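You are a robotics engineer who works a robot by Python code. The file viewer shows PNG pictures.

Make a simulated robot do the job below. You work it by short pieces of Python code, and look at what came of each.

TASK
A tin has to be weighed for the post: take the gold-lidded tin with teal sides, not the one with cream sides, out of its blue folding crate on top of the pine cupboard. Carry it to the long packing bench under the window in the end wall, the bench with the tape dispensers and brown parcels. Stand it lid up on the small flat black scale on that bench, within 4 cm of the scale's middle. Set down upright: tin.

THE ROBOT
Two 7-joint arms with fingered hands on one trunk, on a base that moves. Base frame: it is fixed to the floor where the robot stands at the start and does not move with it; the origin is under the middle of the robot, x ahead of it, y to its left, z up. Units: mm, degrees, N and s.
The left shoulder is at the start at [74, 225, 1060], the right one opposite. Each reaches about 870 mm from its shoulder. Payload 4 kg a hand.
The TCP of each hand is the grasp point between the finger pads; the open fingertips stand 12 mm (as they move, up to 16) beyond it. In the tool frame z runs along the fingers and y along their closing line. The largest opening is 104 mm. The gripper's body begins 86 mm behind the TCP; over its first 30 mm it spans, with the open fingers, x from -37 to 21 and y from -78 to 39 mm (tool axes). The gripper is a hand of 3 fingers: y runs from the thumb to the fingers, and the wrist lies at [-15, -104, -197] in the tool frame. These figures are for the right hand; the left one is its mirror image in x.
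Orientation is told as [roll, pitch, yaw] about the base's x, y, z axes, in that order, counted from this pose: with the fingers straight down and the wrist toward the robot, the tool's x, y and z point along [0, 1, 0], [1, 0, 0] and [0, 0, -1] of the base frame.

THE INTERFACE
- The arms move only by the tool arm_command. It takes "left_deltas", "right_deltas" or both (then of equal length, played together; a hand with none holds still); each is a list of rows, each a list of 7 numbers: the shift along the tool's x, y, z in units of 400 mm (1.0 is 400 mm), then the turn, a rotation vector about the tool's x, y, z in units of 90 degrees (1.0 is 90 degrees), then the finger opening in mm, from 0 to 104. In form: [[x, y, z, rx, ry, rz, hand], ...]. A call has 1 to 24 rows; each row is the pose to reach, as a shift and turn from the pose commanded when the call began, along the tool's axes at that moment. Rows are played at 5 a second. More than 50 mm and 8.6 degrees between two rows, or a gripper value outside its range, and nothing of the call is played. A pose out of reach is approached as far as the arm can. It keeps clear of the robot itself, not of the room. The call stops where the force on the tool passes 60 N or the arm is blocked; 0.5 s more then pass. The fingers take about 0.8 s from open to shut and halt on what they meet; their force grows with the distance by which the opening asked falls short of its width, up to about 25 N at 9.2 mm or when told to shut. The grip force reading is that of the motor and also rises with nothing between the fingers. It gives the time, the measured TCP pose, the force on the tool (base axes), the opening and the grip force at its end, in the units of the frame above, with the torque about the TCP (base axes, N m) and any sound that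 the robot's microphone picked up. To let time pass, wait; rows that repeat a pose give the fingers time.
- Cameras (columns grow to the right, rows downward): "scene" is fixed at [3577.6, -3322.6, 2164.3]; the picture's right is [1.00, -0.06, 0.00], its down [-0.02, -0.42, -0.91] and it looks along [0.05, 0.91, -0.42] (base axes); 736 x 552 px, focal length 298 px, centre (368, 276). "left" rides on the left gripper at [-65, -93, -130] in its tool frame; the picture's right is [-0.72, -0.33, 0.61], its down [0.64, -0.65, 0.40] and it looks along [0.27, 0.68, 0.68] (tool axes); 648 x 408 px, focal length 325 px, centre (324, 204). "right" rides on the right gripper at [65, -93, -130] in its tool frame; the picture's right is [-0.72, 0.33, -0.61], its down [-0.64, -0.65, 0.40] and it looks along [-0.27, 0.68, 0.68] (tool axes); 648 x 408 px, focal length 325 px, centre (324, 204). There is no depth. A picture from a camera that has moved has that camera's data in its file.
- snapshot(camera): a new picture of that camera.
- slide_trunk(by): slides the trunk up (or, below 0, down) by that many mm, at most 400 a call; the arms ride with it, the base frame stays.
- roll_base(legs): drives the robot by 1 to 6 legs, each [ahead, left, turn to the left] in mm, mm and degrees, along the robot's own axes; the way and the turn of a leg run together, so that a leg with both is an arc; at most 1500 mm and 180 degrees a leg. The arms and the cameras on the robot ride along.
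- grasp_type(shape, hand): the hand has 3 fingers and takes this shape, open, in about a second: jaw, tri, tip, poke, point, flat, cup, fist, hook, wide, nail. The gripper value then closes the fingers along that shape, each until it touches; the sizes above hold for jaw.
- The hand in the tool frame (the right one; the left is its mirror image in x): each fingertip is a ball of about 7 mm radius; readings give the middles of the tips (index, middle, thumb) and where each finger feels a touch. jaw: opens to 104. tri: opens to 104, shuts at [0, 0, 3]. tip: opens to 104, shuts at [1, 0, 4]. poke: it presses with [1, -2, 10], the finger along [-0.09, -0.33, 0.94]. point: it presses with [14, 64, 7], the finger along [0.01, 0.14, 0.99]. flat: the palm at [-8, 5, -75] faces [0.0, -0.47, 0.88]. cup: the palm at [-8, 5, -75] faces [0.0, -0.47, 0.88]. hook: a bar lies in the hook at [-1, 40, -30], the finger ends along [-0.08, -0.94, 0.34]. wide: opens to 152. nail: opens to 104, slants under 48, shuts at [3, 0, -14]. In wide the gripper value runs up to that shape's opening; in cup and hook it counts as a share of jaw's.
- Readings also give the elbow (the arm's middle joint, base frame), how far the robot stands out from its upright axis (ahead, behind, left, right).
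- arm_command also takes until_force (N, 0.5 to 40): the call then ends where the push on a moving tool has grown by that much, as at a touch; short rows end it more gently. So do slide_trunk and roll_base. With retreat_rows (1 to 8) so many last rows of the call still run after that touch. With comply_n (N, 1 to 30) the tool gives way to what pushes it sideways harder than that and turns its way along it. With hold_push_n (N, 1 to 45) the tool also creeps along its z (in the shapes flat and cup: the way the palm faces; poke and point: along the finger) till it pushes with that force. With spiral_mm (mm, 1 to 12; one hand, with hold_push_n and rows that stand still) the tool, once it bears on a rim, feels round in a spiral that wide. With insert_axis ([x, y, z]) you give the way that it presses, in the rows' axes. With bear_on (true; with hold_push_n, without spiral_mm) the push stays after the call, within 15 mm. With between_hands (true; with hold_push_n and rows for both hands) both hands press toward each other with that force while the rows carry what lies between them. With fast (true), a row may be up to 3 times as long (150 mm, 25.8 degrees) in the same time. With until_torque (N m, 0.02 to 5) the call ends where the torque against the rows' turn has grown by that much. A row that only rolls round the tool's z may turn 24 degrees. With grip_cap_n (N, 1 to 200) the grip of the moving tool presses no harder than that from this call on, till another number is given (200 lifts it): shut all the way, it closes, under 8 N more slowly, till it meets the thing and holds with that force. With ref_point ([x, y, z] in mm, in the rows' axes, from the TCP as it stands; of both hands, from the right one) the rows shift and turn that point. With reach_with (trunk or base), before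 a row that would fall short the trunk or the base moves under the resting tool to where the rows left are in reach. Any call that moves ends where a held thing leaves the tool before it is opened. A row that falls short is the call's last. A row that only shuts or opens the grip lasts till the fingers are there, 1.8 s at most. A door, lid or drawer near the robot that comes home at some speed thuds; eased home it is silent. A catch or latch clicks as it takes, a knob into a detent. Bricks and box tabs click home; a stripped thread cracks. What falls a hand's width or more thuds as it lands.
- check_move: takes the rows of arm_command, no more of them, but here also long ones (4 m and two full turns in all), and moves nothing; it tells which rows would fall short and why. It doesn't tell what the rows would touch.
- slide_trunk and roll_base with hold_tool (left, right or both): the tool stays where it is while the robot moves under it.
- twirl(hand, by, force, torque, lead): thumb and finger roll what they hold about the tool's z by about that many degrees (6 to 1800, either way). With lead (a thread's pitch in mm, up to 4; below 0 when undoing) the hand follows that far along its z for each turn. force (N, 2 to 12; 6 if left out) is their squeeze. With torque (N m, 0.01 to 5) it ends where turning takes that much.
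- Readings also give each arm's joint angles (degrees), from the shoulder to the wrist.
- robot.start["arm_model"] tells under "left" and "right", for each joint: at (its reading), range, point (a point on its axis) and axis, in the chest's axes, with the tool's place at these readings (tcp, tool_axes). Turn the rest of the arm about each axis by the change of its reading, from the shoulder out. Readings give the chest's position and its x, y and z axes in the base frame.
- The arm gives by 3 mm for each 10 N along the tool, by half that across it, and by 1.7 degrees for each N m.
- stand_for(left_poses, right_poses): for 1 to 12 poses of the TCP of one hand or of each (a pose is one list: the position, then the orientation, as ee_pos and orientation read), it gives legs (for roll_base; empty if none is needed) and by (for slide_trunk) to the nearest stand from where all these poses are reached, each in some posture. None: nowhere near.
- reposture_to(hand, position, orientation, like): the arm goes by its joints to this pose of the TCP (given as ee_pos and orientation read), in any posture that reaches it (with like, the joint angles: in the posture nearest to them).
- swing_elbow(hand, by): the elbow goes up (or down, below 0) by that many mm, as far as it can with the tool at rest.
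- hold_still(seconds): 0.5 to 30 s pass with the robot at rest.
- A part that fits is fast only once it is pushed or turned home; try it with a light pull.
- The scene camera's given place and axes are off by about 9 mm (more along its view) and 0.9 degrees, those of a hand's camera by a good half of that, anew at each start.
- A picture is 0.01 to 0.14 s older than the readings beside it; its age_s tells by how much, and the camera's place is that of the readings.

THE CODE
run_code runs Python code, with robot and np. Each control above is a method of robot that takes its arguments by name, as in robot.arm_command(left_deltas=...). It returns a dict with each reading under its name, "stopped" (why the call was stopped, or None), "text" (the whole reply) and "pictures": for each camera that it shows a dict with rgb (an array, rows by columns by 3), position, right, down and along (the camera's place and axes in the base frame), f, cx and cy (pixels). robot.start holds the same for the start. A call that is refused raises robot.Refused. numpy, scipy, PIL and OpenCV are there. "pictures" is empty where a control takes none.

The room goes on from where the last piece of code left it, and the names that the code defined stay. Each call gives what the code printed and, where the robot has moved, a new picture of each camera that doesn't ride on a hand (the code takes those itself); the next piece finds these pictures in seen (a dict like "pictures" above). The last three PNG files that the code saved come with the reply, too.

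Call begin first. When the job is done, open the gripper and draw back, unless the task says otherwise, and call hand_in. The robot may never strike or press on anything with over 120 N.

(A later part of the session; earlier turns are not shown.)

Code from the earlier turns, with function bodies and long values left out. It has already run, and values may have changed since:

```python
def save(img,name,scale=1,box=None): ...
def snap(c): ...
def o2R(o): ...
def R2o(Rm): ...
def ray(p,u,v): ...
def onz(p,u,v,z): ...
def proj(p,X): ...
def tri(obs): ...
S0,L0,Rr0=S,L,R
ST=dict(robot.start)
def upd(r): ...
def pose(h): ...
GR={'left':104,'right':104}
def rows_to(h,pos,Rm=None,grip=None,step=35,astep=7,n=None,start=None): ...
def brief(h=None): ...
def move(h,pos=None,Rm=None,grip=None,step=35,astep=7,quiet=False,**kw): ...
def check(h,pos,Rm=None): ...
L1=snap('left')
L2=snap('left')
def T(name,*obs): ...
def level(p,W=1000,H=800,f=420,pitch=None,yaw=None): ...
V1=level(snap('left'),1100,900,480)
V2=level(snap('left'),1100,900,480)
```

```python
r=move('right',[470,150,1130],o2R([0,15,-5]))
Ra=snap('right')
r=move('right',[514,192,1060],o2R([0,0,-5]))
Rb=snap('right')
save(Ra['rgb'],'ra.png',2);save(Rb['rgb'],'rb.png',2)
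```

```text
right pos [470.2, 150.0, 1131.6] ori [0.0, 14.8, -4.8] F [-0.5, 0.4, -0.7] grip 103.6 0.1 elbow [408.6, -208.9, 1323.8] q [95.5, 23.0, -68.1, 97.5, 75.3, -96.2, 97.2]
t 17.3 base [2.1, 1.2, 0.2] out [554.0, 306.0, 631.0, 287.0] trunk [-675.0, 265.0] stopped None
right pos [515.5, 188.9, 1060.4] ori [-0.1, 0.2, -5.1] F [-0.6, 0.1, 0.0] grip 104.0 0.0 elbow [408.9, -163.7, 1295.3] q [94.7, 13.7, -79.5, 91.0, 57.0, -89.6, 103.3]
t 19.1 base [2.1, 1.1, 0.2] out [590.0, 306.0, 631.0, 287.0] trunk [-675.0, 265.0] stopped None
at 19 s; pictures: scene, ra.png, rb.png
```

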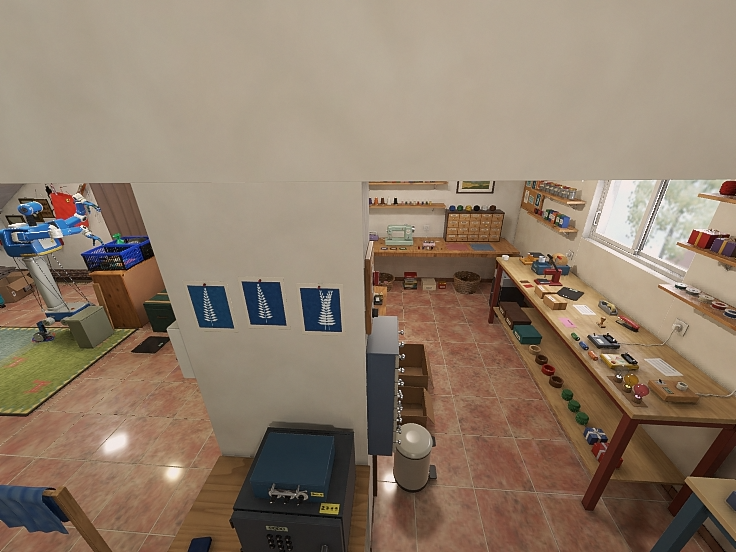

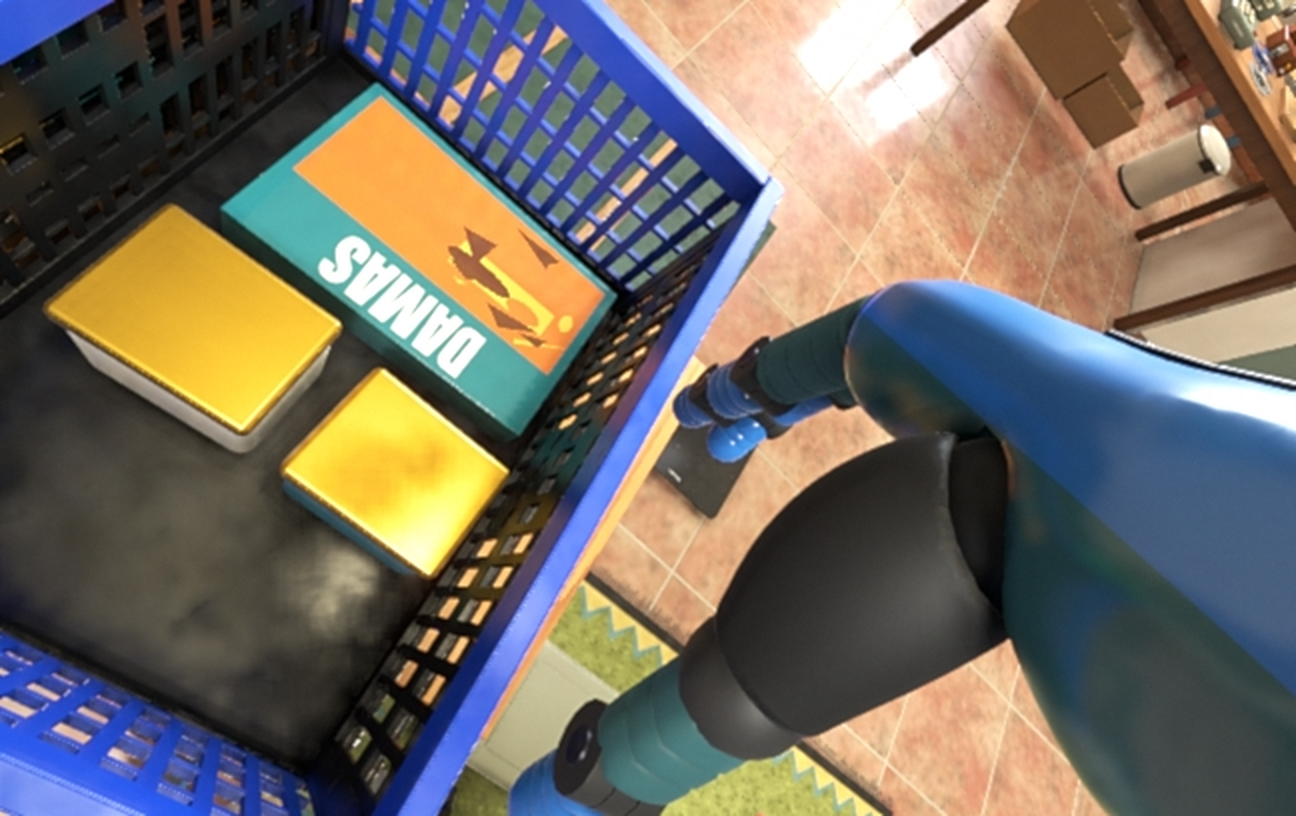

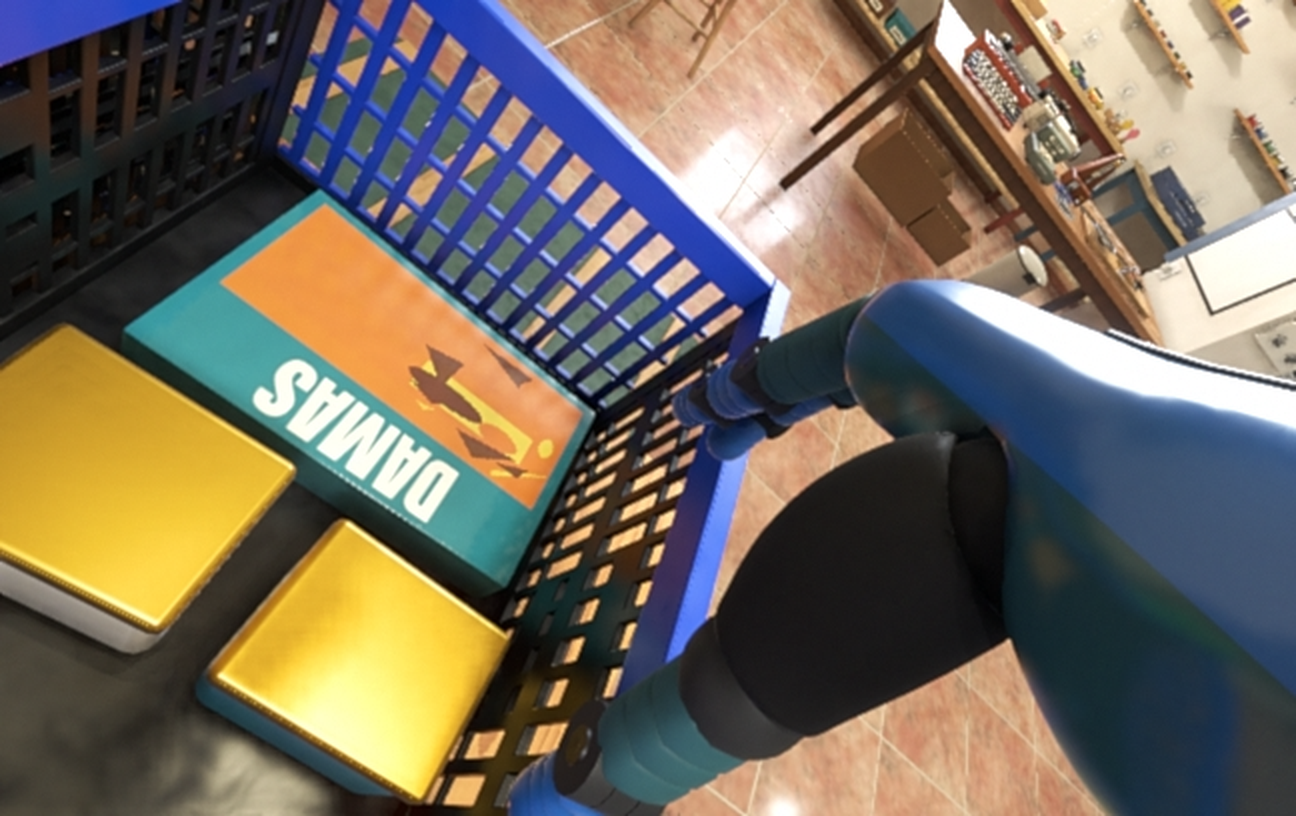

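```python
A=T('A',(L0,953,235),(L1,1008,355),(L2,772,380),(Ra,381,367),(Rb,342,518))
B=T('B',(L0,1185,61),(L1,1187,238),(L2,903,284),(Ra,510,471),(Rb,511,635))
C=T('C',(L0,1072,345),(L1,1105,458),(L2,838,477),(Ra,281,471),(Rb,207,673))
D=T('D',(L2,988,382),(Ra,429,577),(Rb,420,801))
T('A r',(Ra,381,367),(Rb,342,518));T('B r',(Ra,510,471),(Rb,511,635));T('C r',(Ra,281,471),(Rb,207,673));T('D r',(Ra,429,577),(Rb,420,801))
for z in (845,850,855):
  print(z,[onz(Rb,u/2,v/2,z) for u,v in ((342,518),(511,635),(207,673),(420,801))])
print((A+B+C+D)/4)
T('rimFR',(Ra,783,188),(Rb,790,290),(Rr0,562,32))
T('damasNR',(Ra,517,435),(Rb,504,588),(L2,874,266))
T('damasNL',(Ra,220,208),(Rb,124,329),(L2,631,458))
for uv in ((381,815),(440,815),(500,620),(560,620)): print(onz(Ra,uv[0]/2,uv[1]/2,985))
```

```text
A [565.7 239.9 842. ] [array([ 0.9, -1.4]), array([-0.4, -0.5]), array([ 2.4, -2.9]), array([-3.2, -1.2]), array([-3.3, -0.5])]
B [554.2 129.8 846.9] [array([-1.4, -1. ]), array([-0.9, -1.1]), array([ 3.2, -2.1]), array([-1.9, -0.8]), array([-2.7,  0.5])]
C [479.3 247.6 842.3] [array([ 0.7, -0.6]), array([-0.1, -0.8]), array([ 2.4, -2. ]), array([-2.9, -2. ]), array([-2.8,  0.6])]
D [467.1 140.2 859.3] [array([ 0.7, -1.1]), array([-1.4, -0.9]), array([0.2, 1.1])]
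A r [569.5 236.3 834.8] [array([ 0. , -0.2]), array([-0. ,  0.3])]
B r [555.2 127.2 847.7] [array([ 0.1, -0.4]), array([-0.1,  0.6])]
C r [482.7 244.9 821.6] [array([ 0.4, -0.6]), array([-0.6,  1. ])]
D r [469.  135.5 844.9] [array([ 0.2, -0.3]), array([-0.2,  0.6])]
845 [array([565.7, 237.2, 845. ]), array([556.9, 126.3, 845. ]), array([480.1, 246.1, 845. ]), array([469.5, 135.5, 845. ])]
850 [array([563.8, 237.5, 850. ]), array([555. , 128.2, 850. ]), array([479.4, 246.4, 850. ]), array([468.9, 137.3, 850. ])]
855 [array([561.8, 237.9, 855. ]), array([553.2, 130.2, 855. ]), array([478.6, 246.6, 855. ]), array([468.3, 139.2, 855. ])]
[516.6 189.4 847.6]
rimFR [793.4  94.8 984.6] [array([ 0.1, -0.4]), array([-0.3,  0.6]), array([ 0.2, -0.3])]
damasNR [585.2 135.6 830.2] [array([-1.7, -0.7]), array([ 0.8, -0.2]), array([ 1.2, -0.9])]
damasNL [580.8 360.  869.6] [array([-3.4, -0.4]), array([ 1.4, -0.9]), array([ 0.9, -1.3])]
[368.8 129.2 985. ]
[376.5 107.5 985. ]
[451.7 124.9 985. ]
[464.9  98.9 985. ]
at 19 s; pictures: none, as the robot has not moved
```

```python
RG=o2R([-7,0,-6])
print(check('right',[516.5,188,818],RG))
print(check('left',[400,470,1250],o2R([0,10,-60])))
r=move('left',[400,470,1250],o2R([0,10,-60]))
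r=move('right',[516.5,190,990],RG,step=25)
r=move('right',[516.5,189,900],RG,step=15,until_force=5)
Rc=snap('right');Lc=snap('left')
save(Rc['rgb'],'ra.png',2);save(Lc['rgb'],'rb.png',2)
```

```text
every row is in reach
right fingertips at the last pose, as now bent (base frame): [[573.0, 190.0, 812.0], [573.0, 173.0, 813.0], [456.0, 196.0, 814.0]]
every row is in reach
left fingertips at the last pose, as now bent (base frame): [[423.0, 416.0, 1238.0], [438.0, 424.0, 1237.0], [371.0, 519.0, 1259.0]]
left pos [399.5, 468.2, 1250.4] ori [-0.2, 9.8, -60.2] F [0.3, 0.7, 0.8] grip 103.9 0.1 elbow [103.2, 541.5, 1302.3] q [6.1, 95.6, 26.3, 98.0, 119.9, -101.1, -39.5]
t 22.4 base [2.1, 1.1, 0.2] out [590.0, 306.0, 633.0, 288.0] trunk [-675.0, 265.0] stopped None
right pos [516.7, 193.8, 990.0] ori [-7.1, 0.1, -6.0] F [-0.2, 0.1, 0.3] grip 104.0 0.1 elbow [398.7, -126.4, 1268.6] q [91.9, 5.5, -86.8, 81.1, 55.0, -88.6, 102.0]
t 23.6 base [2.1, 1.1, 0.2] out [593.0, 306.0, 635.0, 285.0] trunk [-675.0, 265.0] stopped None
right pos [518.4, 188.6, 900.0] ori [-7.0, 0.1, -5.9] F [0.4, 0.1, -1.3] grip 104.0 0.0 elbow [387.5, -118.3, 1214.7] q [84.6, 1.2, -93.3, 74.7, 48.9, -82.3, 104.2]
t 27.7 base [2.1, 1.1, 0.2] out [594.0, 306.0, 634.0, 284.0] trunk [-675.0, 265.0] stopped None
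at 28 s; pictures: scene, ra.png, rb.png
```

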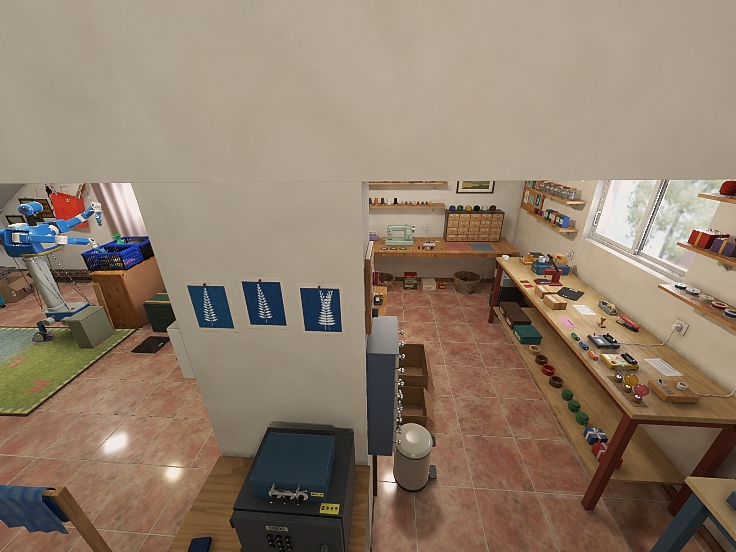

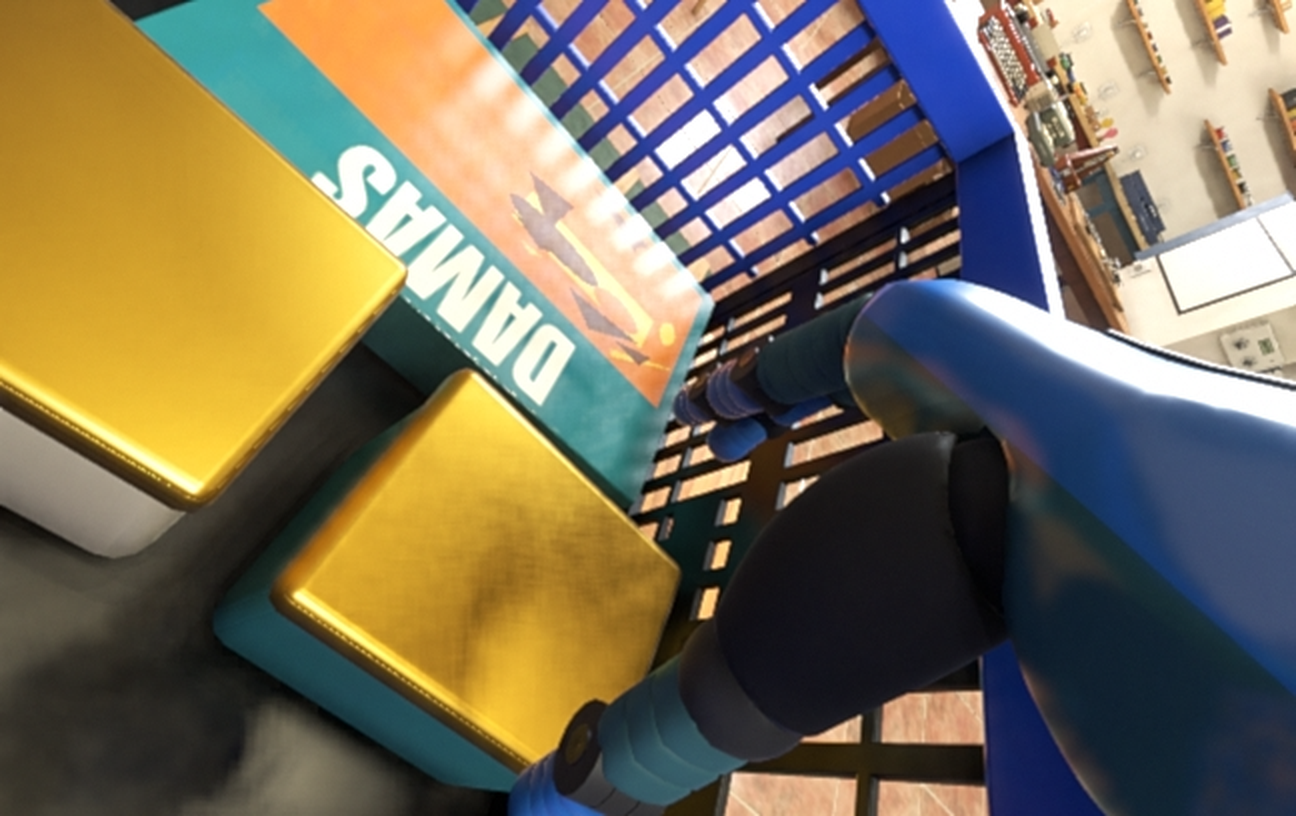

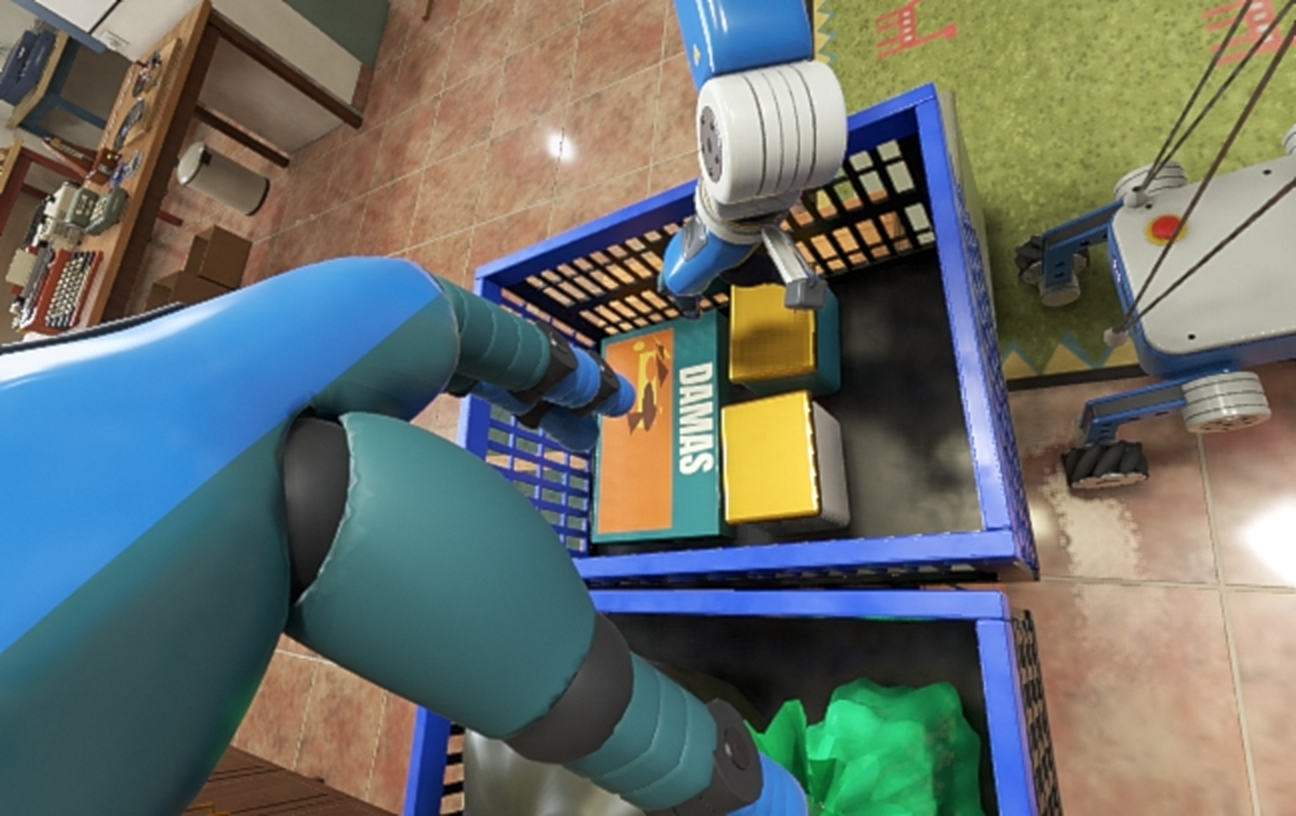

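```python
A=T('A r',(Ra,381,367),(Rb,342,518),(Rc,466,367));B=T('B r',(Ra,510,471),(Rb,511,635),(Rc,682,570));C=T('C r',(Ra,281,471),(Rb,207,673),(Rc,273,597))
T('damasNR',(Ra,517,435),(Rb,504,588),(Rc,630,513))
T('Cb',(Rb,197,693),(Rc,213,630))
p,Rm=pose('right')
for t in ST['right_fingertips']:
    X=p+Rm@np.array(t);print(X,proj(Rc,X)*2,proj(Lc,X)*2)
for uv in ((1065,488),(1147,484),(1015,250),(1040,305)): print(uv,onz(Lc,uv[0]/2,uv[1]/2,60))
print('elbow at the end?', check('right',[516.5,188,818],RG))
```

```text
A r [565.4 236.7 846.7] [array([-0.6, -0.6]), array([ 0.7, -0. ]), array([0. , 1.1])]
B r [553.8 127.9 850.8] [array([-0.1, -0.1]), array([0.2, 1.1]), array([-0.2, -1.3])]
C r [480.5 244.6 836.5] [array([-0.1, -0.8]), array([0.6, 1.6]), array([-0.8, -0.7])]
damasNR [594.7 127.  804. ] [array([0.2, 0.7]), array([-0.2,  0.9]), array([-0.1, -2.2])]
Cb [482.8 239.9 759.8] [array([-0. ,  0.5]), array([ 0.1, -0.7])]
[576.5 188.2 896.5] [679.6 386.4] [693.7 314.1]
[575.8 170.7 896.7] [713.6 420.5] [693.6 298.2]
[459.5 195.1 897.4] [528.8 769.6] [809.2 284.5]
(1065, 488) [303.8 236.8  60. ]
(1147, 484) [189.  246.1  60. ]
(1015, 250) [ 292.1 -248.1   60. ]
(1040, 305) [ 273.6 -117.3   60. ]
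elbow at the end? every row is in reach
right fingertips at the last pose, as now bent (base frame): [[573.0, 187.0, 814.0], [573.0, 170.0, 815.0], [457.0, 193.0, 815.0]]
at 28 s; pictures: scene
```

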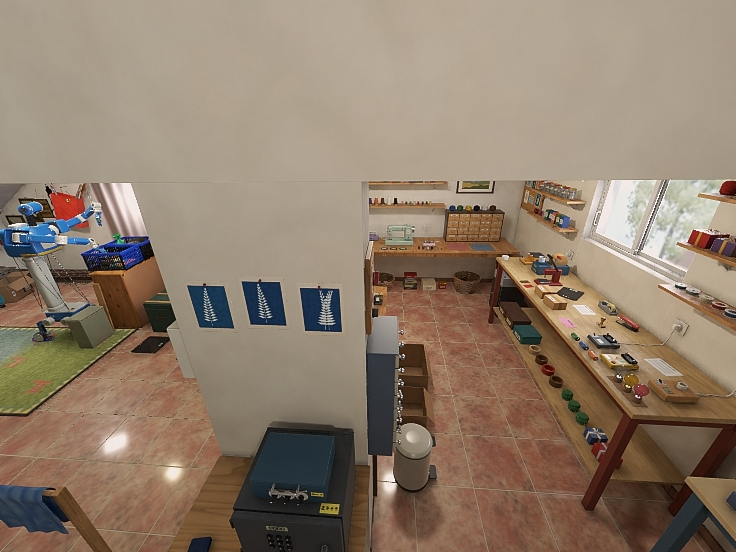

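```python
r=move('right',[517,192,855],RG,step=10,until_force=4)
Rc=snap('right');Lc=snap('left')
save(Rc['rgb'],'ra.png',2);save(Lc['rgb'],'rb.png',4,(290,0,500,280))
```

```text
right pos [514.5, 191.0, 855.9] ori [-7.0, -0.3, -6.0] F [0.1, -0.3, 0.9] grip 104.0 0.1 elbow [373.6, -108.1, 1174.3] q [78.0, -2.7, -94.2, 68.3, 42.6, -80.4, 103.3]
t 29.9 base [2.1, 1.1, 0.2] out [592.0, 306.0, 634.0, 281.0] trunk [-675.0, 265.0] stopped None
at 30 s; pictures: scene, ra.png, rb.png
```

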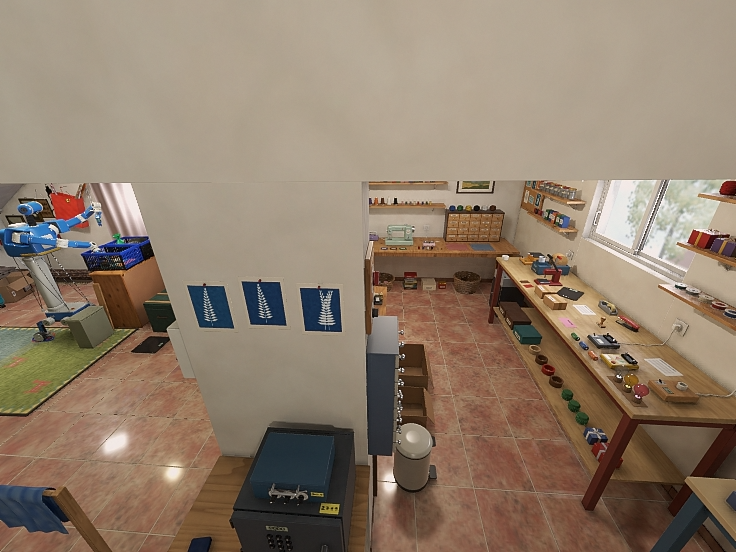

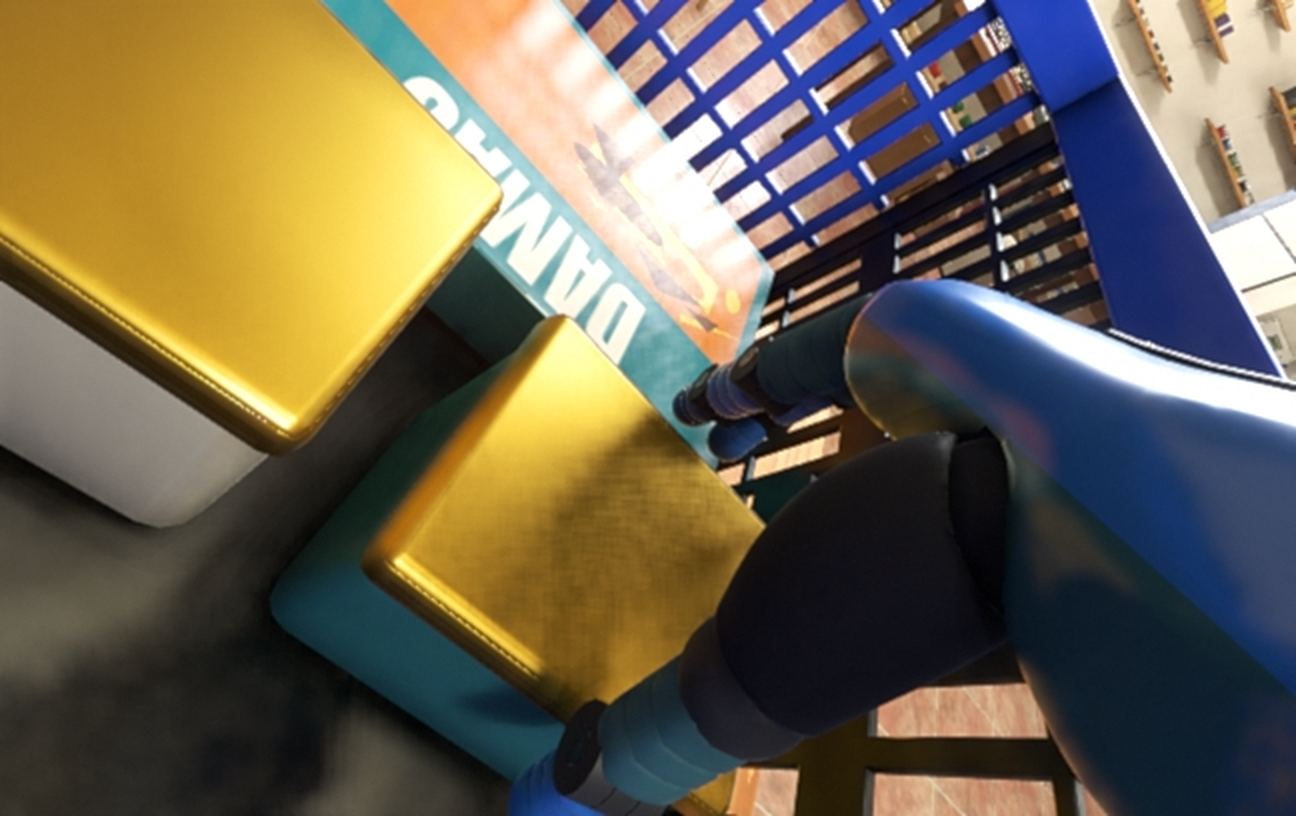

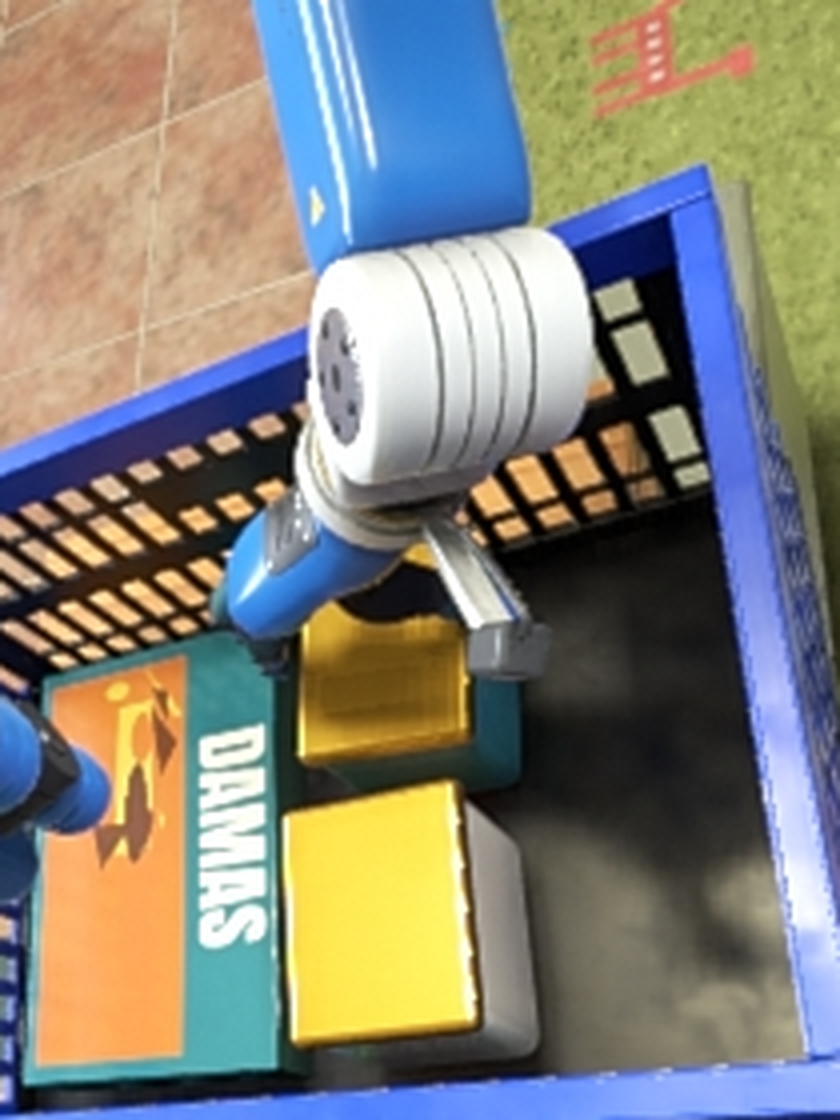

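```python
r=upd(robot.swing_elbow(hand='right',by=40)); brief('right')
r=move('right',[516,191,838],RG,step=8,until_force=4)
if not r['stopped']: r=move('right',[516,191,820],RG,step=8,until_force=4)
print(r['text'])
Rc=snap('right');Lc=snap('left')
save(Rc['rgb'],'ra.png',2);save(Lc['rgb'],'rb.png',4,(290,0,500,280))
```

```text
right pos [514.6, 191.0, 855.5] ori [-7.0, -0.3, -6.0] F [0.8, 0.6, -0.4] grip 104.0 0.0 elbow [376.9, -89.7, 1213.0] q [86.8, -4.1, -104.2, 68.2, 53.8, -73.6, 109.5]
t 31.0 base [2.1, 1.1, 0.2] out [592.0, 306.0, 634.0, 284.0] trunk [-675.0, 265.0] stopped None
right pos [516.9, 190.5, 836.5] ori [-6.9, -0.1, -6.0] F [0.4, -0.2, -0.4] grip 101.3 0.1 elbow [373.8, -90.6, 1189.0] q [82.0, -5.3, -102.2, 64.6, 49.5, -74.3, 107.1]
t 32.9 base [2.1, 1.1, 0.2] out [593.0, 306.0, 634.0, 283.0] trunk [-675.0, 265.0] stopped None
!! move right err 6.3 0.1 stopped in row 3 (right hand): the force on the tool changed by as much as was asked; the commanded pose now lies on the row's line, as far along as the tool got
right pos [515.4, 191.7, 826.2] ori [-7.0, 0.1, -6.1] F [-0.7, 0.2, 0.4] grip 95.4 0.0 elbow [364.2, -98.7, 1165.9] q [77.0, -5.4, -97.8, 63.2, 43.7, -76.5, 104.0]
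t 34.3 base [2.1, 1.1, 0.2] out [592.0, 306.0, 634.0, 281.0] trunk [-674.0, 266.0] stopped stopped in row 3 (right hand): the force on the tool changed by as much as was asked; the commanded pose now lies on the row's line, as far along as the tool got
time: 34.3
left_ee_pos: [399.0, 469.1, 1248.8]
left_orientation: [-0.2, 10.0, -60.2]
left_force: [0.1, -0.2, -0.3]
left_torque: [0.01, -0.02, 0.03]
left_grip_width: 103.9
left_grip_force: 0.1
left_shape: jaw
left_fingertips: [[-7.4, 57.7, 2.8], [11.0, 58.7, 4.1], [-0.3, -59.1, 2.2]]
left_joint angles: [5.5, 94.7, 27.1, 98.6, 119.3, -101.3, -39.3]
left_elbow: [103.8, 543.3, 1302.1]
right_ee_pos: [515.4, 191.7, 826.2]
right_orientation: [-7.0, 0.1, -6.1]
right_force: [-0.7, 0.2, 0.4]
right_torque: [0.01, 0.03, -0.01]
right_grip_width: 95.4
right_grip_force: 0.0
right_shape: jaw
right_fingertips: [[5.4, 56.9, 2.5], [-11.4, 58.9, 4.6], [-0.1, -59.8, 0.9]]
right_touch: [[8.4, 45.2, -29.2], -, [2.5, -43.3, -28.2]]
right_joint angles: [77.0, -5.4, -97.8, 63.2, 43.7, -76.5, 104.0]
right_elbow: [364.2, -98.7, 1165.9]
right joints allow a turn about the tool's z of: [20.0, -70.0]
trunk travel left (down, up): [-674.0, 266.0]
robot x, y, heading: [2.1, 1.1, 0.2]
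stands out: [592.0, 306.0, 634.0, 281.0]
chest position: [2.1, 28.2, 1261.2]
chest axes: [[1.0, -0.0001, -0.0023], [0.0, 0.9998, -0.0222], [0.0023, 0.0222, 0.9998]]
stopped in row 3 (right hand): the force on the tool changed by as much as was asked; the commanded pose now lies on the row's line, as far along as the tool got
at 34 s; pictures: scene, ra.png, rb.png
```

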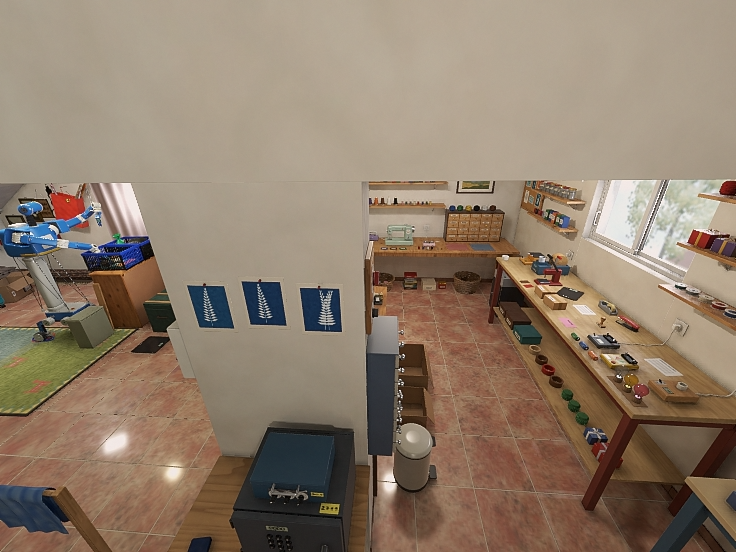

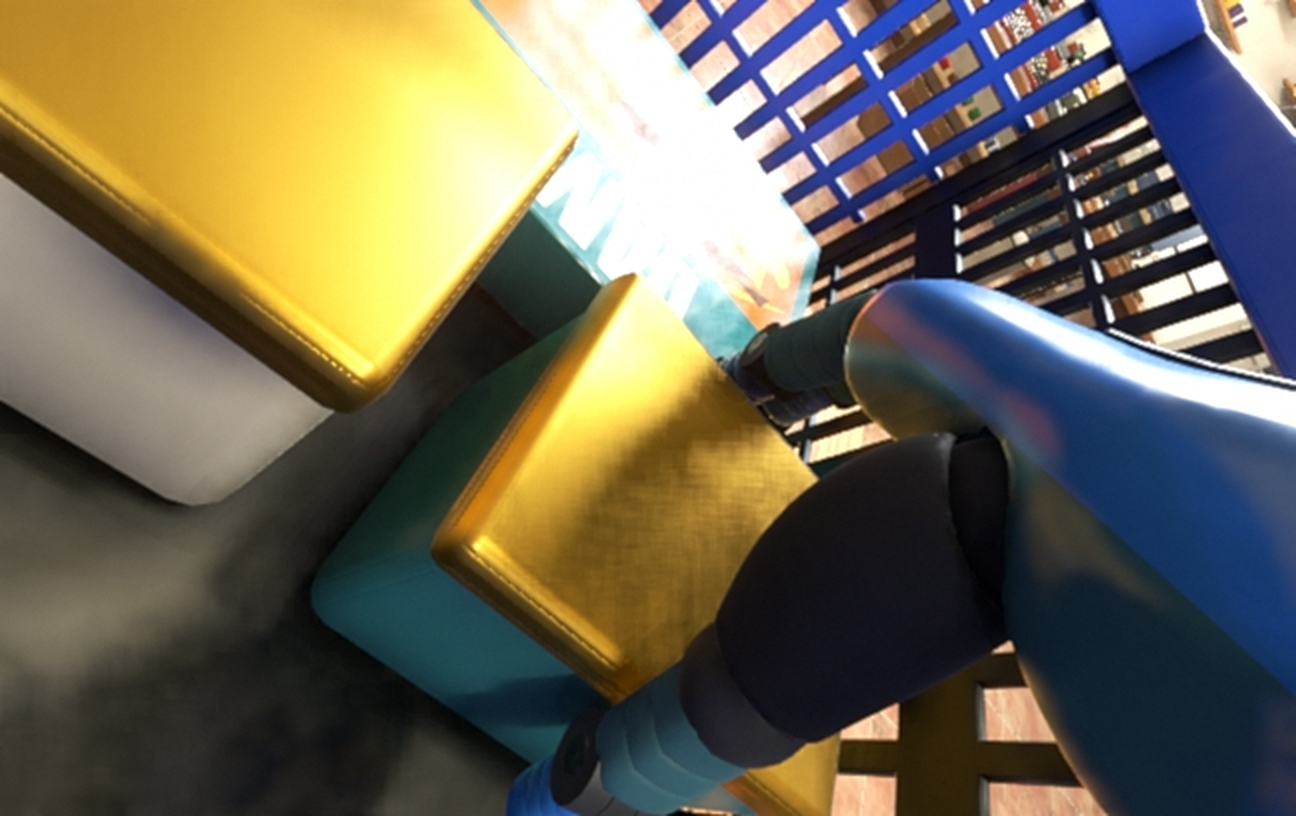

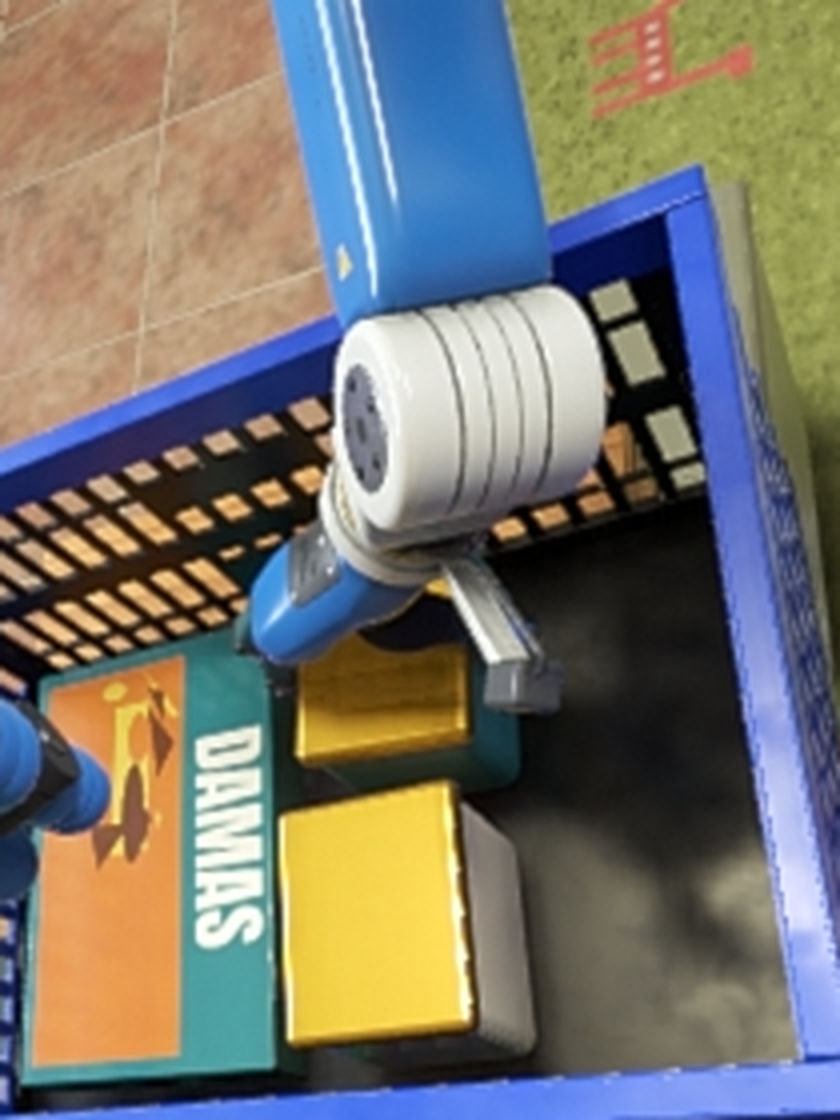

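```python
r=move('right',[516,191,829],RG,step=8)
GR['right']=0
r=upd(robot.arm_command(right_deltas=[[0,0,0,0,0,0,g] for g in (92,86,80,70,60,60,60)]))
GR['right']=60
print(r['text'])
Rc=snap('right');Lc=snap('left')
save(Rc['rgb'],'ra.png',2);save(Lc['rgb'],'rb.png',4,(290,0,500,280))
```

```text
right pos [517.1, 190.9, 828.1] ori [-7.1, 0.2, -6.1] F [0.6, -0.2, -0.5] grip 95.0 0.2 elbow [367.1, -95.0, 1169.0] q [77.2, -5.1, -97.6, 63.4, 43.8, -76.6, 103.8]
t 36.0 base [2.1, 1.1, 0.2] out [593.0, 306.0, 634.0, 281.0] trunk [-674.0, 266.0] stopped None
time: 37.9
left_ee_pos: [396.5, 467.6, 1250.3]
left_orientation: [-0.1, 9.9, -60.2]
left_force: [-0.5, -0.1, 0.2]
left_mean force: [0.03, -0.27, -0.15]
left_torque: [0.0, -0.01, 0.02]
left_grip_width: 103.9
left_grip_force: 0.1
left_shape: jaw
left_fingertips: [[-7.4, 57.7, 2.8], [11.0, 58.7, 4.1], [-0.3, -59.1, 2.2]]
left_joint angles: [5.4, 94.6, 27.2, 98.6, 119.2, -101.3, -39.3]
left_elbow: [103.8, 543.3, 1302.1]
right_ee_pos: [517.0, 191.8, 830.5]
right_orientation: [-6.9, 0.0, -6.1]
right_force: [-0.7, -0.1, 2.9]
right_mean force: [0.02, 0.23, 1.42]
right_torque: [0.05, -0.07, -0.02]
right_grip_width: 89.0
right_grip_force: 25.0
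right_shape: jaw
right_fingertips: [[5.7, 55.7, 3.4], [-11.3, 45.2, 4.3], [0.9, -57.4, 1.3]]
right_touch: [[8.6, 40.8, -23.4], [-11.0, 40.1, 3.7], [2.4, -47.1, -23.8]]
right_joint angles: [77.3, -5.0, -97.5, 63.7, 43.7, -76.7, 104.0]
right_elbow: [366.9, -95.2, 1166.3]
right joints allow a turn about the tool's z of: [20.0, -70.0]
trunk travel left (down, up): [-674.0, 266.0]
robot x, y, heading: [2.1, 1.1, 0.2]
stands out: [589.0, 306.0, 634.0, 281.0]
chest position: [2.4, 28.2, 1262.6]
chest axes: [[1.0, 0.0, -0.0016], [0.0, 0.9998, -0.022], [0.0016, 0.022, 0.9998]]
at 38 s; pictures: scene, ra.png, rb.png
```

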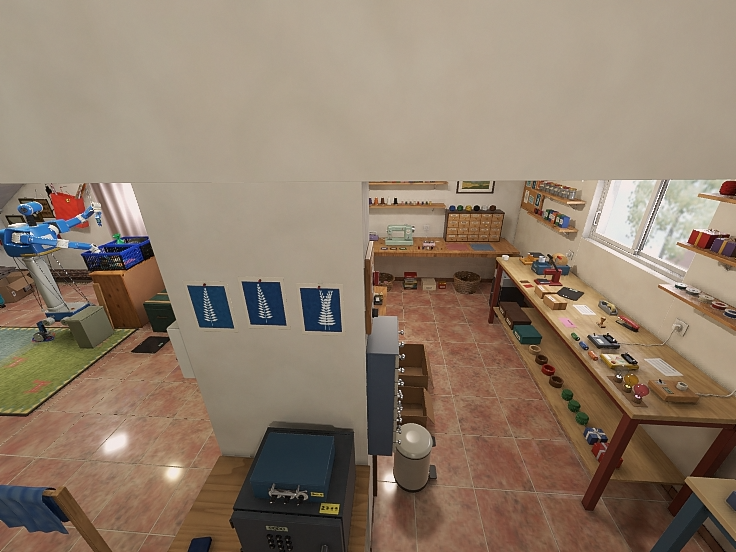

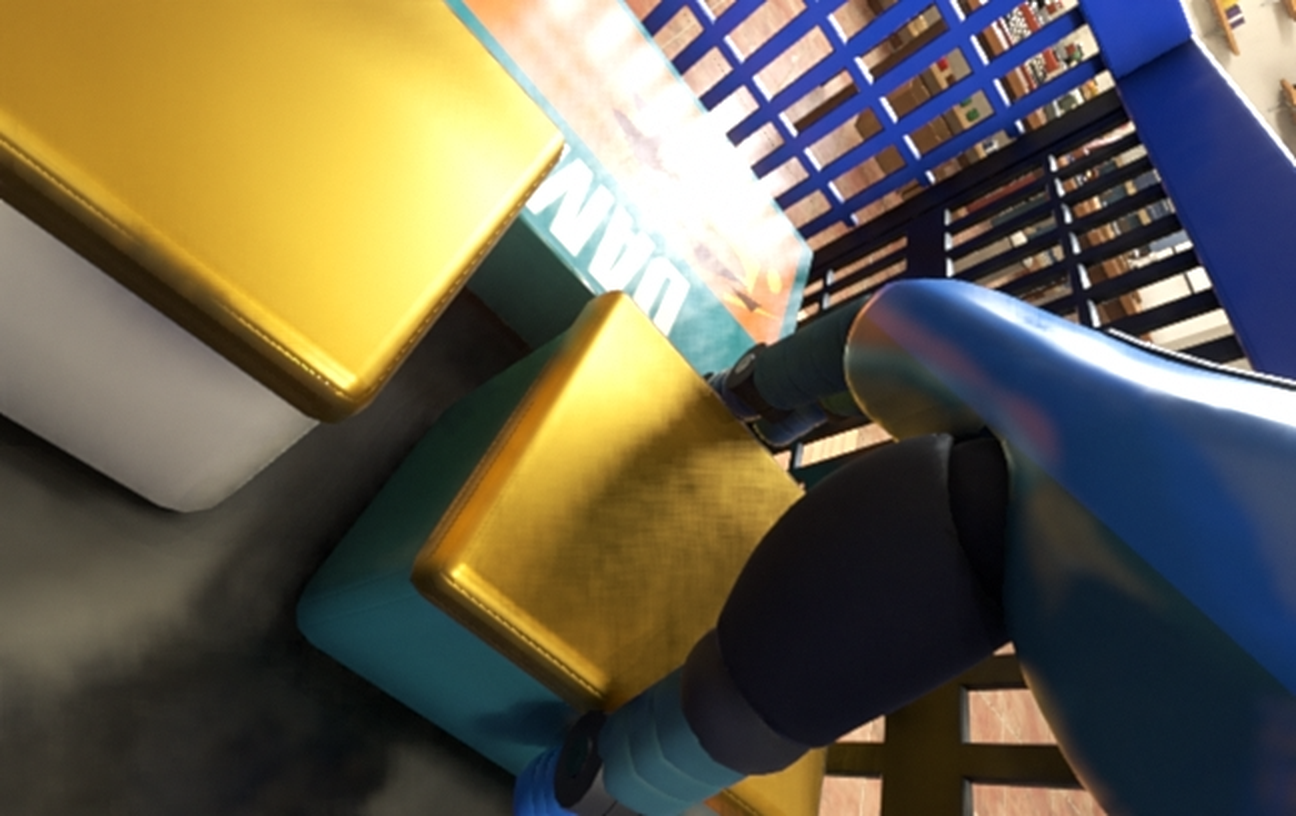

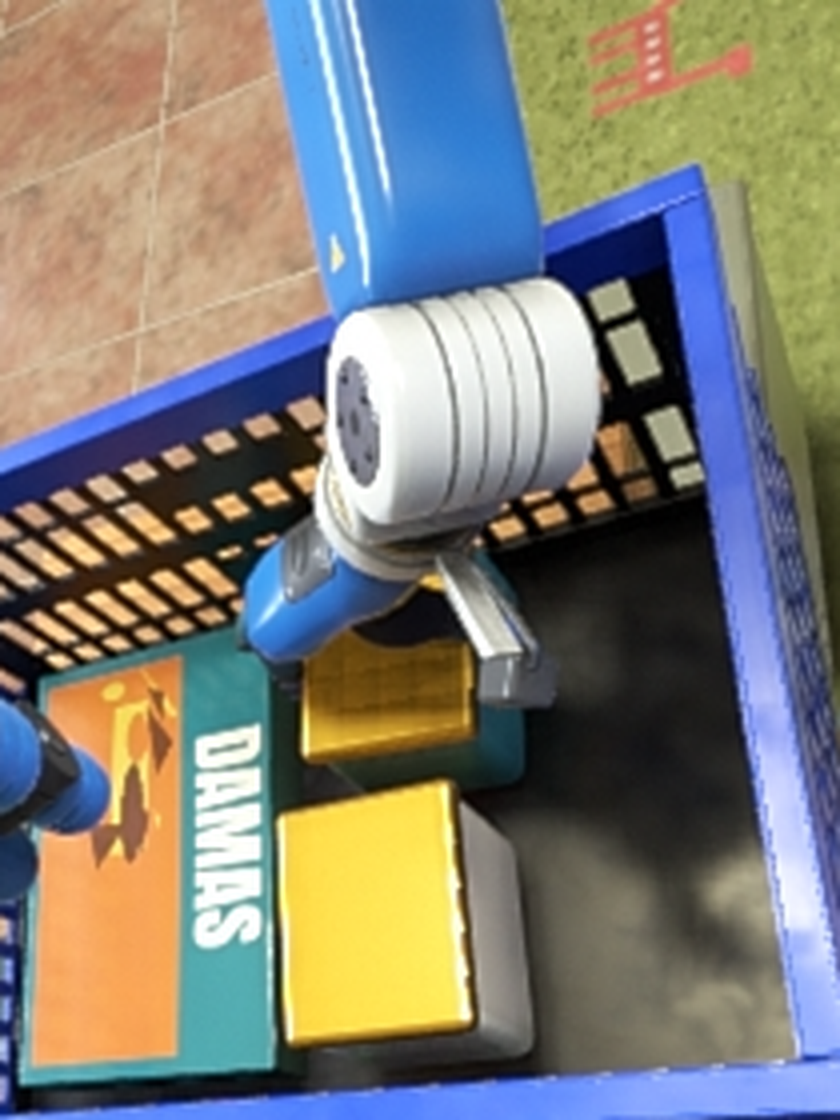

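```python
r=upd(robot.arm_command(right_deltas=[[0,0,0,0,0,0,g] for g in (90,104,104)]));GR['right']=104
r=move('right',[514.5,192,841],RG,step=8)
r=upd(robot.arm_command(right_deltas=[[0,0,0,0,0,0,g] for g in (96,90,84,78,70,60,60,60)]))
GR['right']=60
def rt(h='right'):
    print('\n'.join(l for l in ST['text'].split('\n') if l.startswith(h) or 'sound' in l or 'stopped' in l or 'heard' in l))
rt()
Rc=snap('right');Lc=snap('left')
save(Rc['rgb'],'ra.png',2);save(Lc['rgb'],'rb.png',4,(290,0,500,280))
```

```text
right pos [515.5, 191.5, 839.0] ori [-7.1, 0.1, -6.1] F [0.6, -0.4, 0.7] grip 97.2 0.1 elbow [371.8, -107.8, 1159.0] q [75.4, -4.1, -93.5, 65.1, 40.5, -79.7, 101.8]
t 40.4 base [2.1, 1.1, 0.2] out [592.0, 306.0, 634.0, 280.0] trunk [-674.0, 266.0] stopped None
right_ee_pos: [516.4, 194.0, 841.4]
right_orientation: [-6.9, -0.3, -6.2]
right_force: [0.9, 0.9, 2.2]
right_mean force: [0.78, 0.41, 1.65]
right_torque: [0.04, -0.08, 0.01]
right_grip_width: 93.1
right_grip_force: 24.6
right_shape: jaw
right_fingertips: [[6.2, 54.1, 4.4], [-11.2, 50.3, 5.5], [0.4, -48.8, 4.3]]
right_touch: [[7.0, 43.6, -13.9], [-11.6, 44.8, 3.9], [1.1, -44.1, -13.2]]
right_joint angles: [75.5, -4.1, -93.6, 65.5, 40.2, -79.8, 102.2]
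right_elbow: [371.0, -106.2, 1162.0]
right joints allow a turn about the tool's z of: [20.0, -70.0]
at 43 s; pictures: scene, ra.png, rb.png
```

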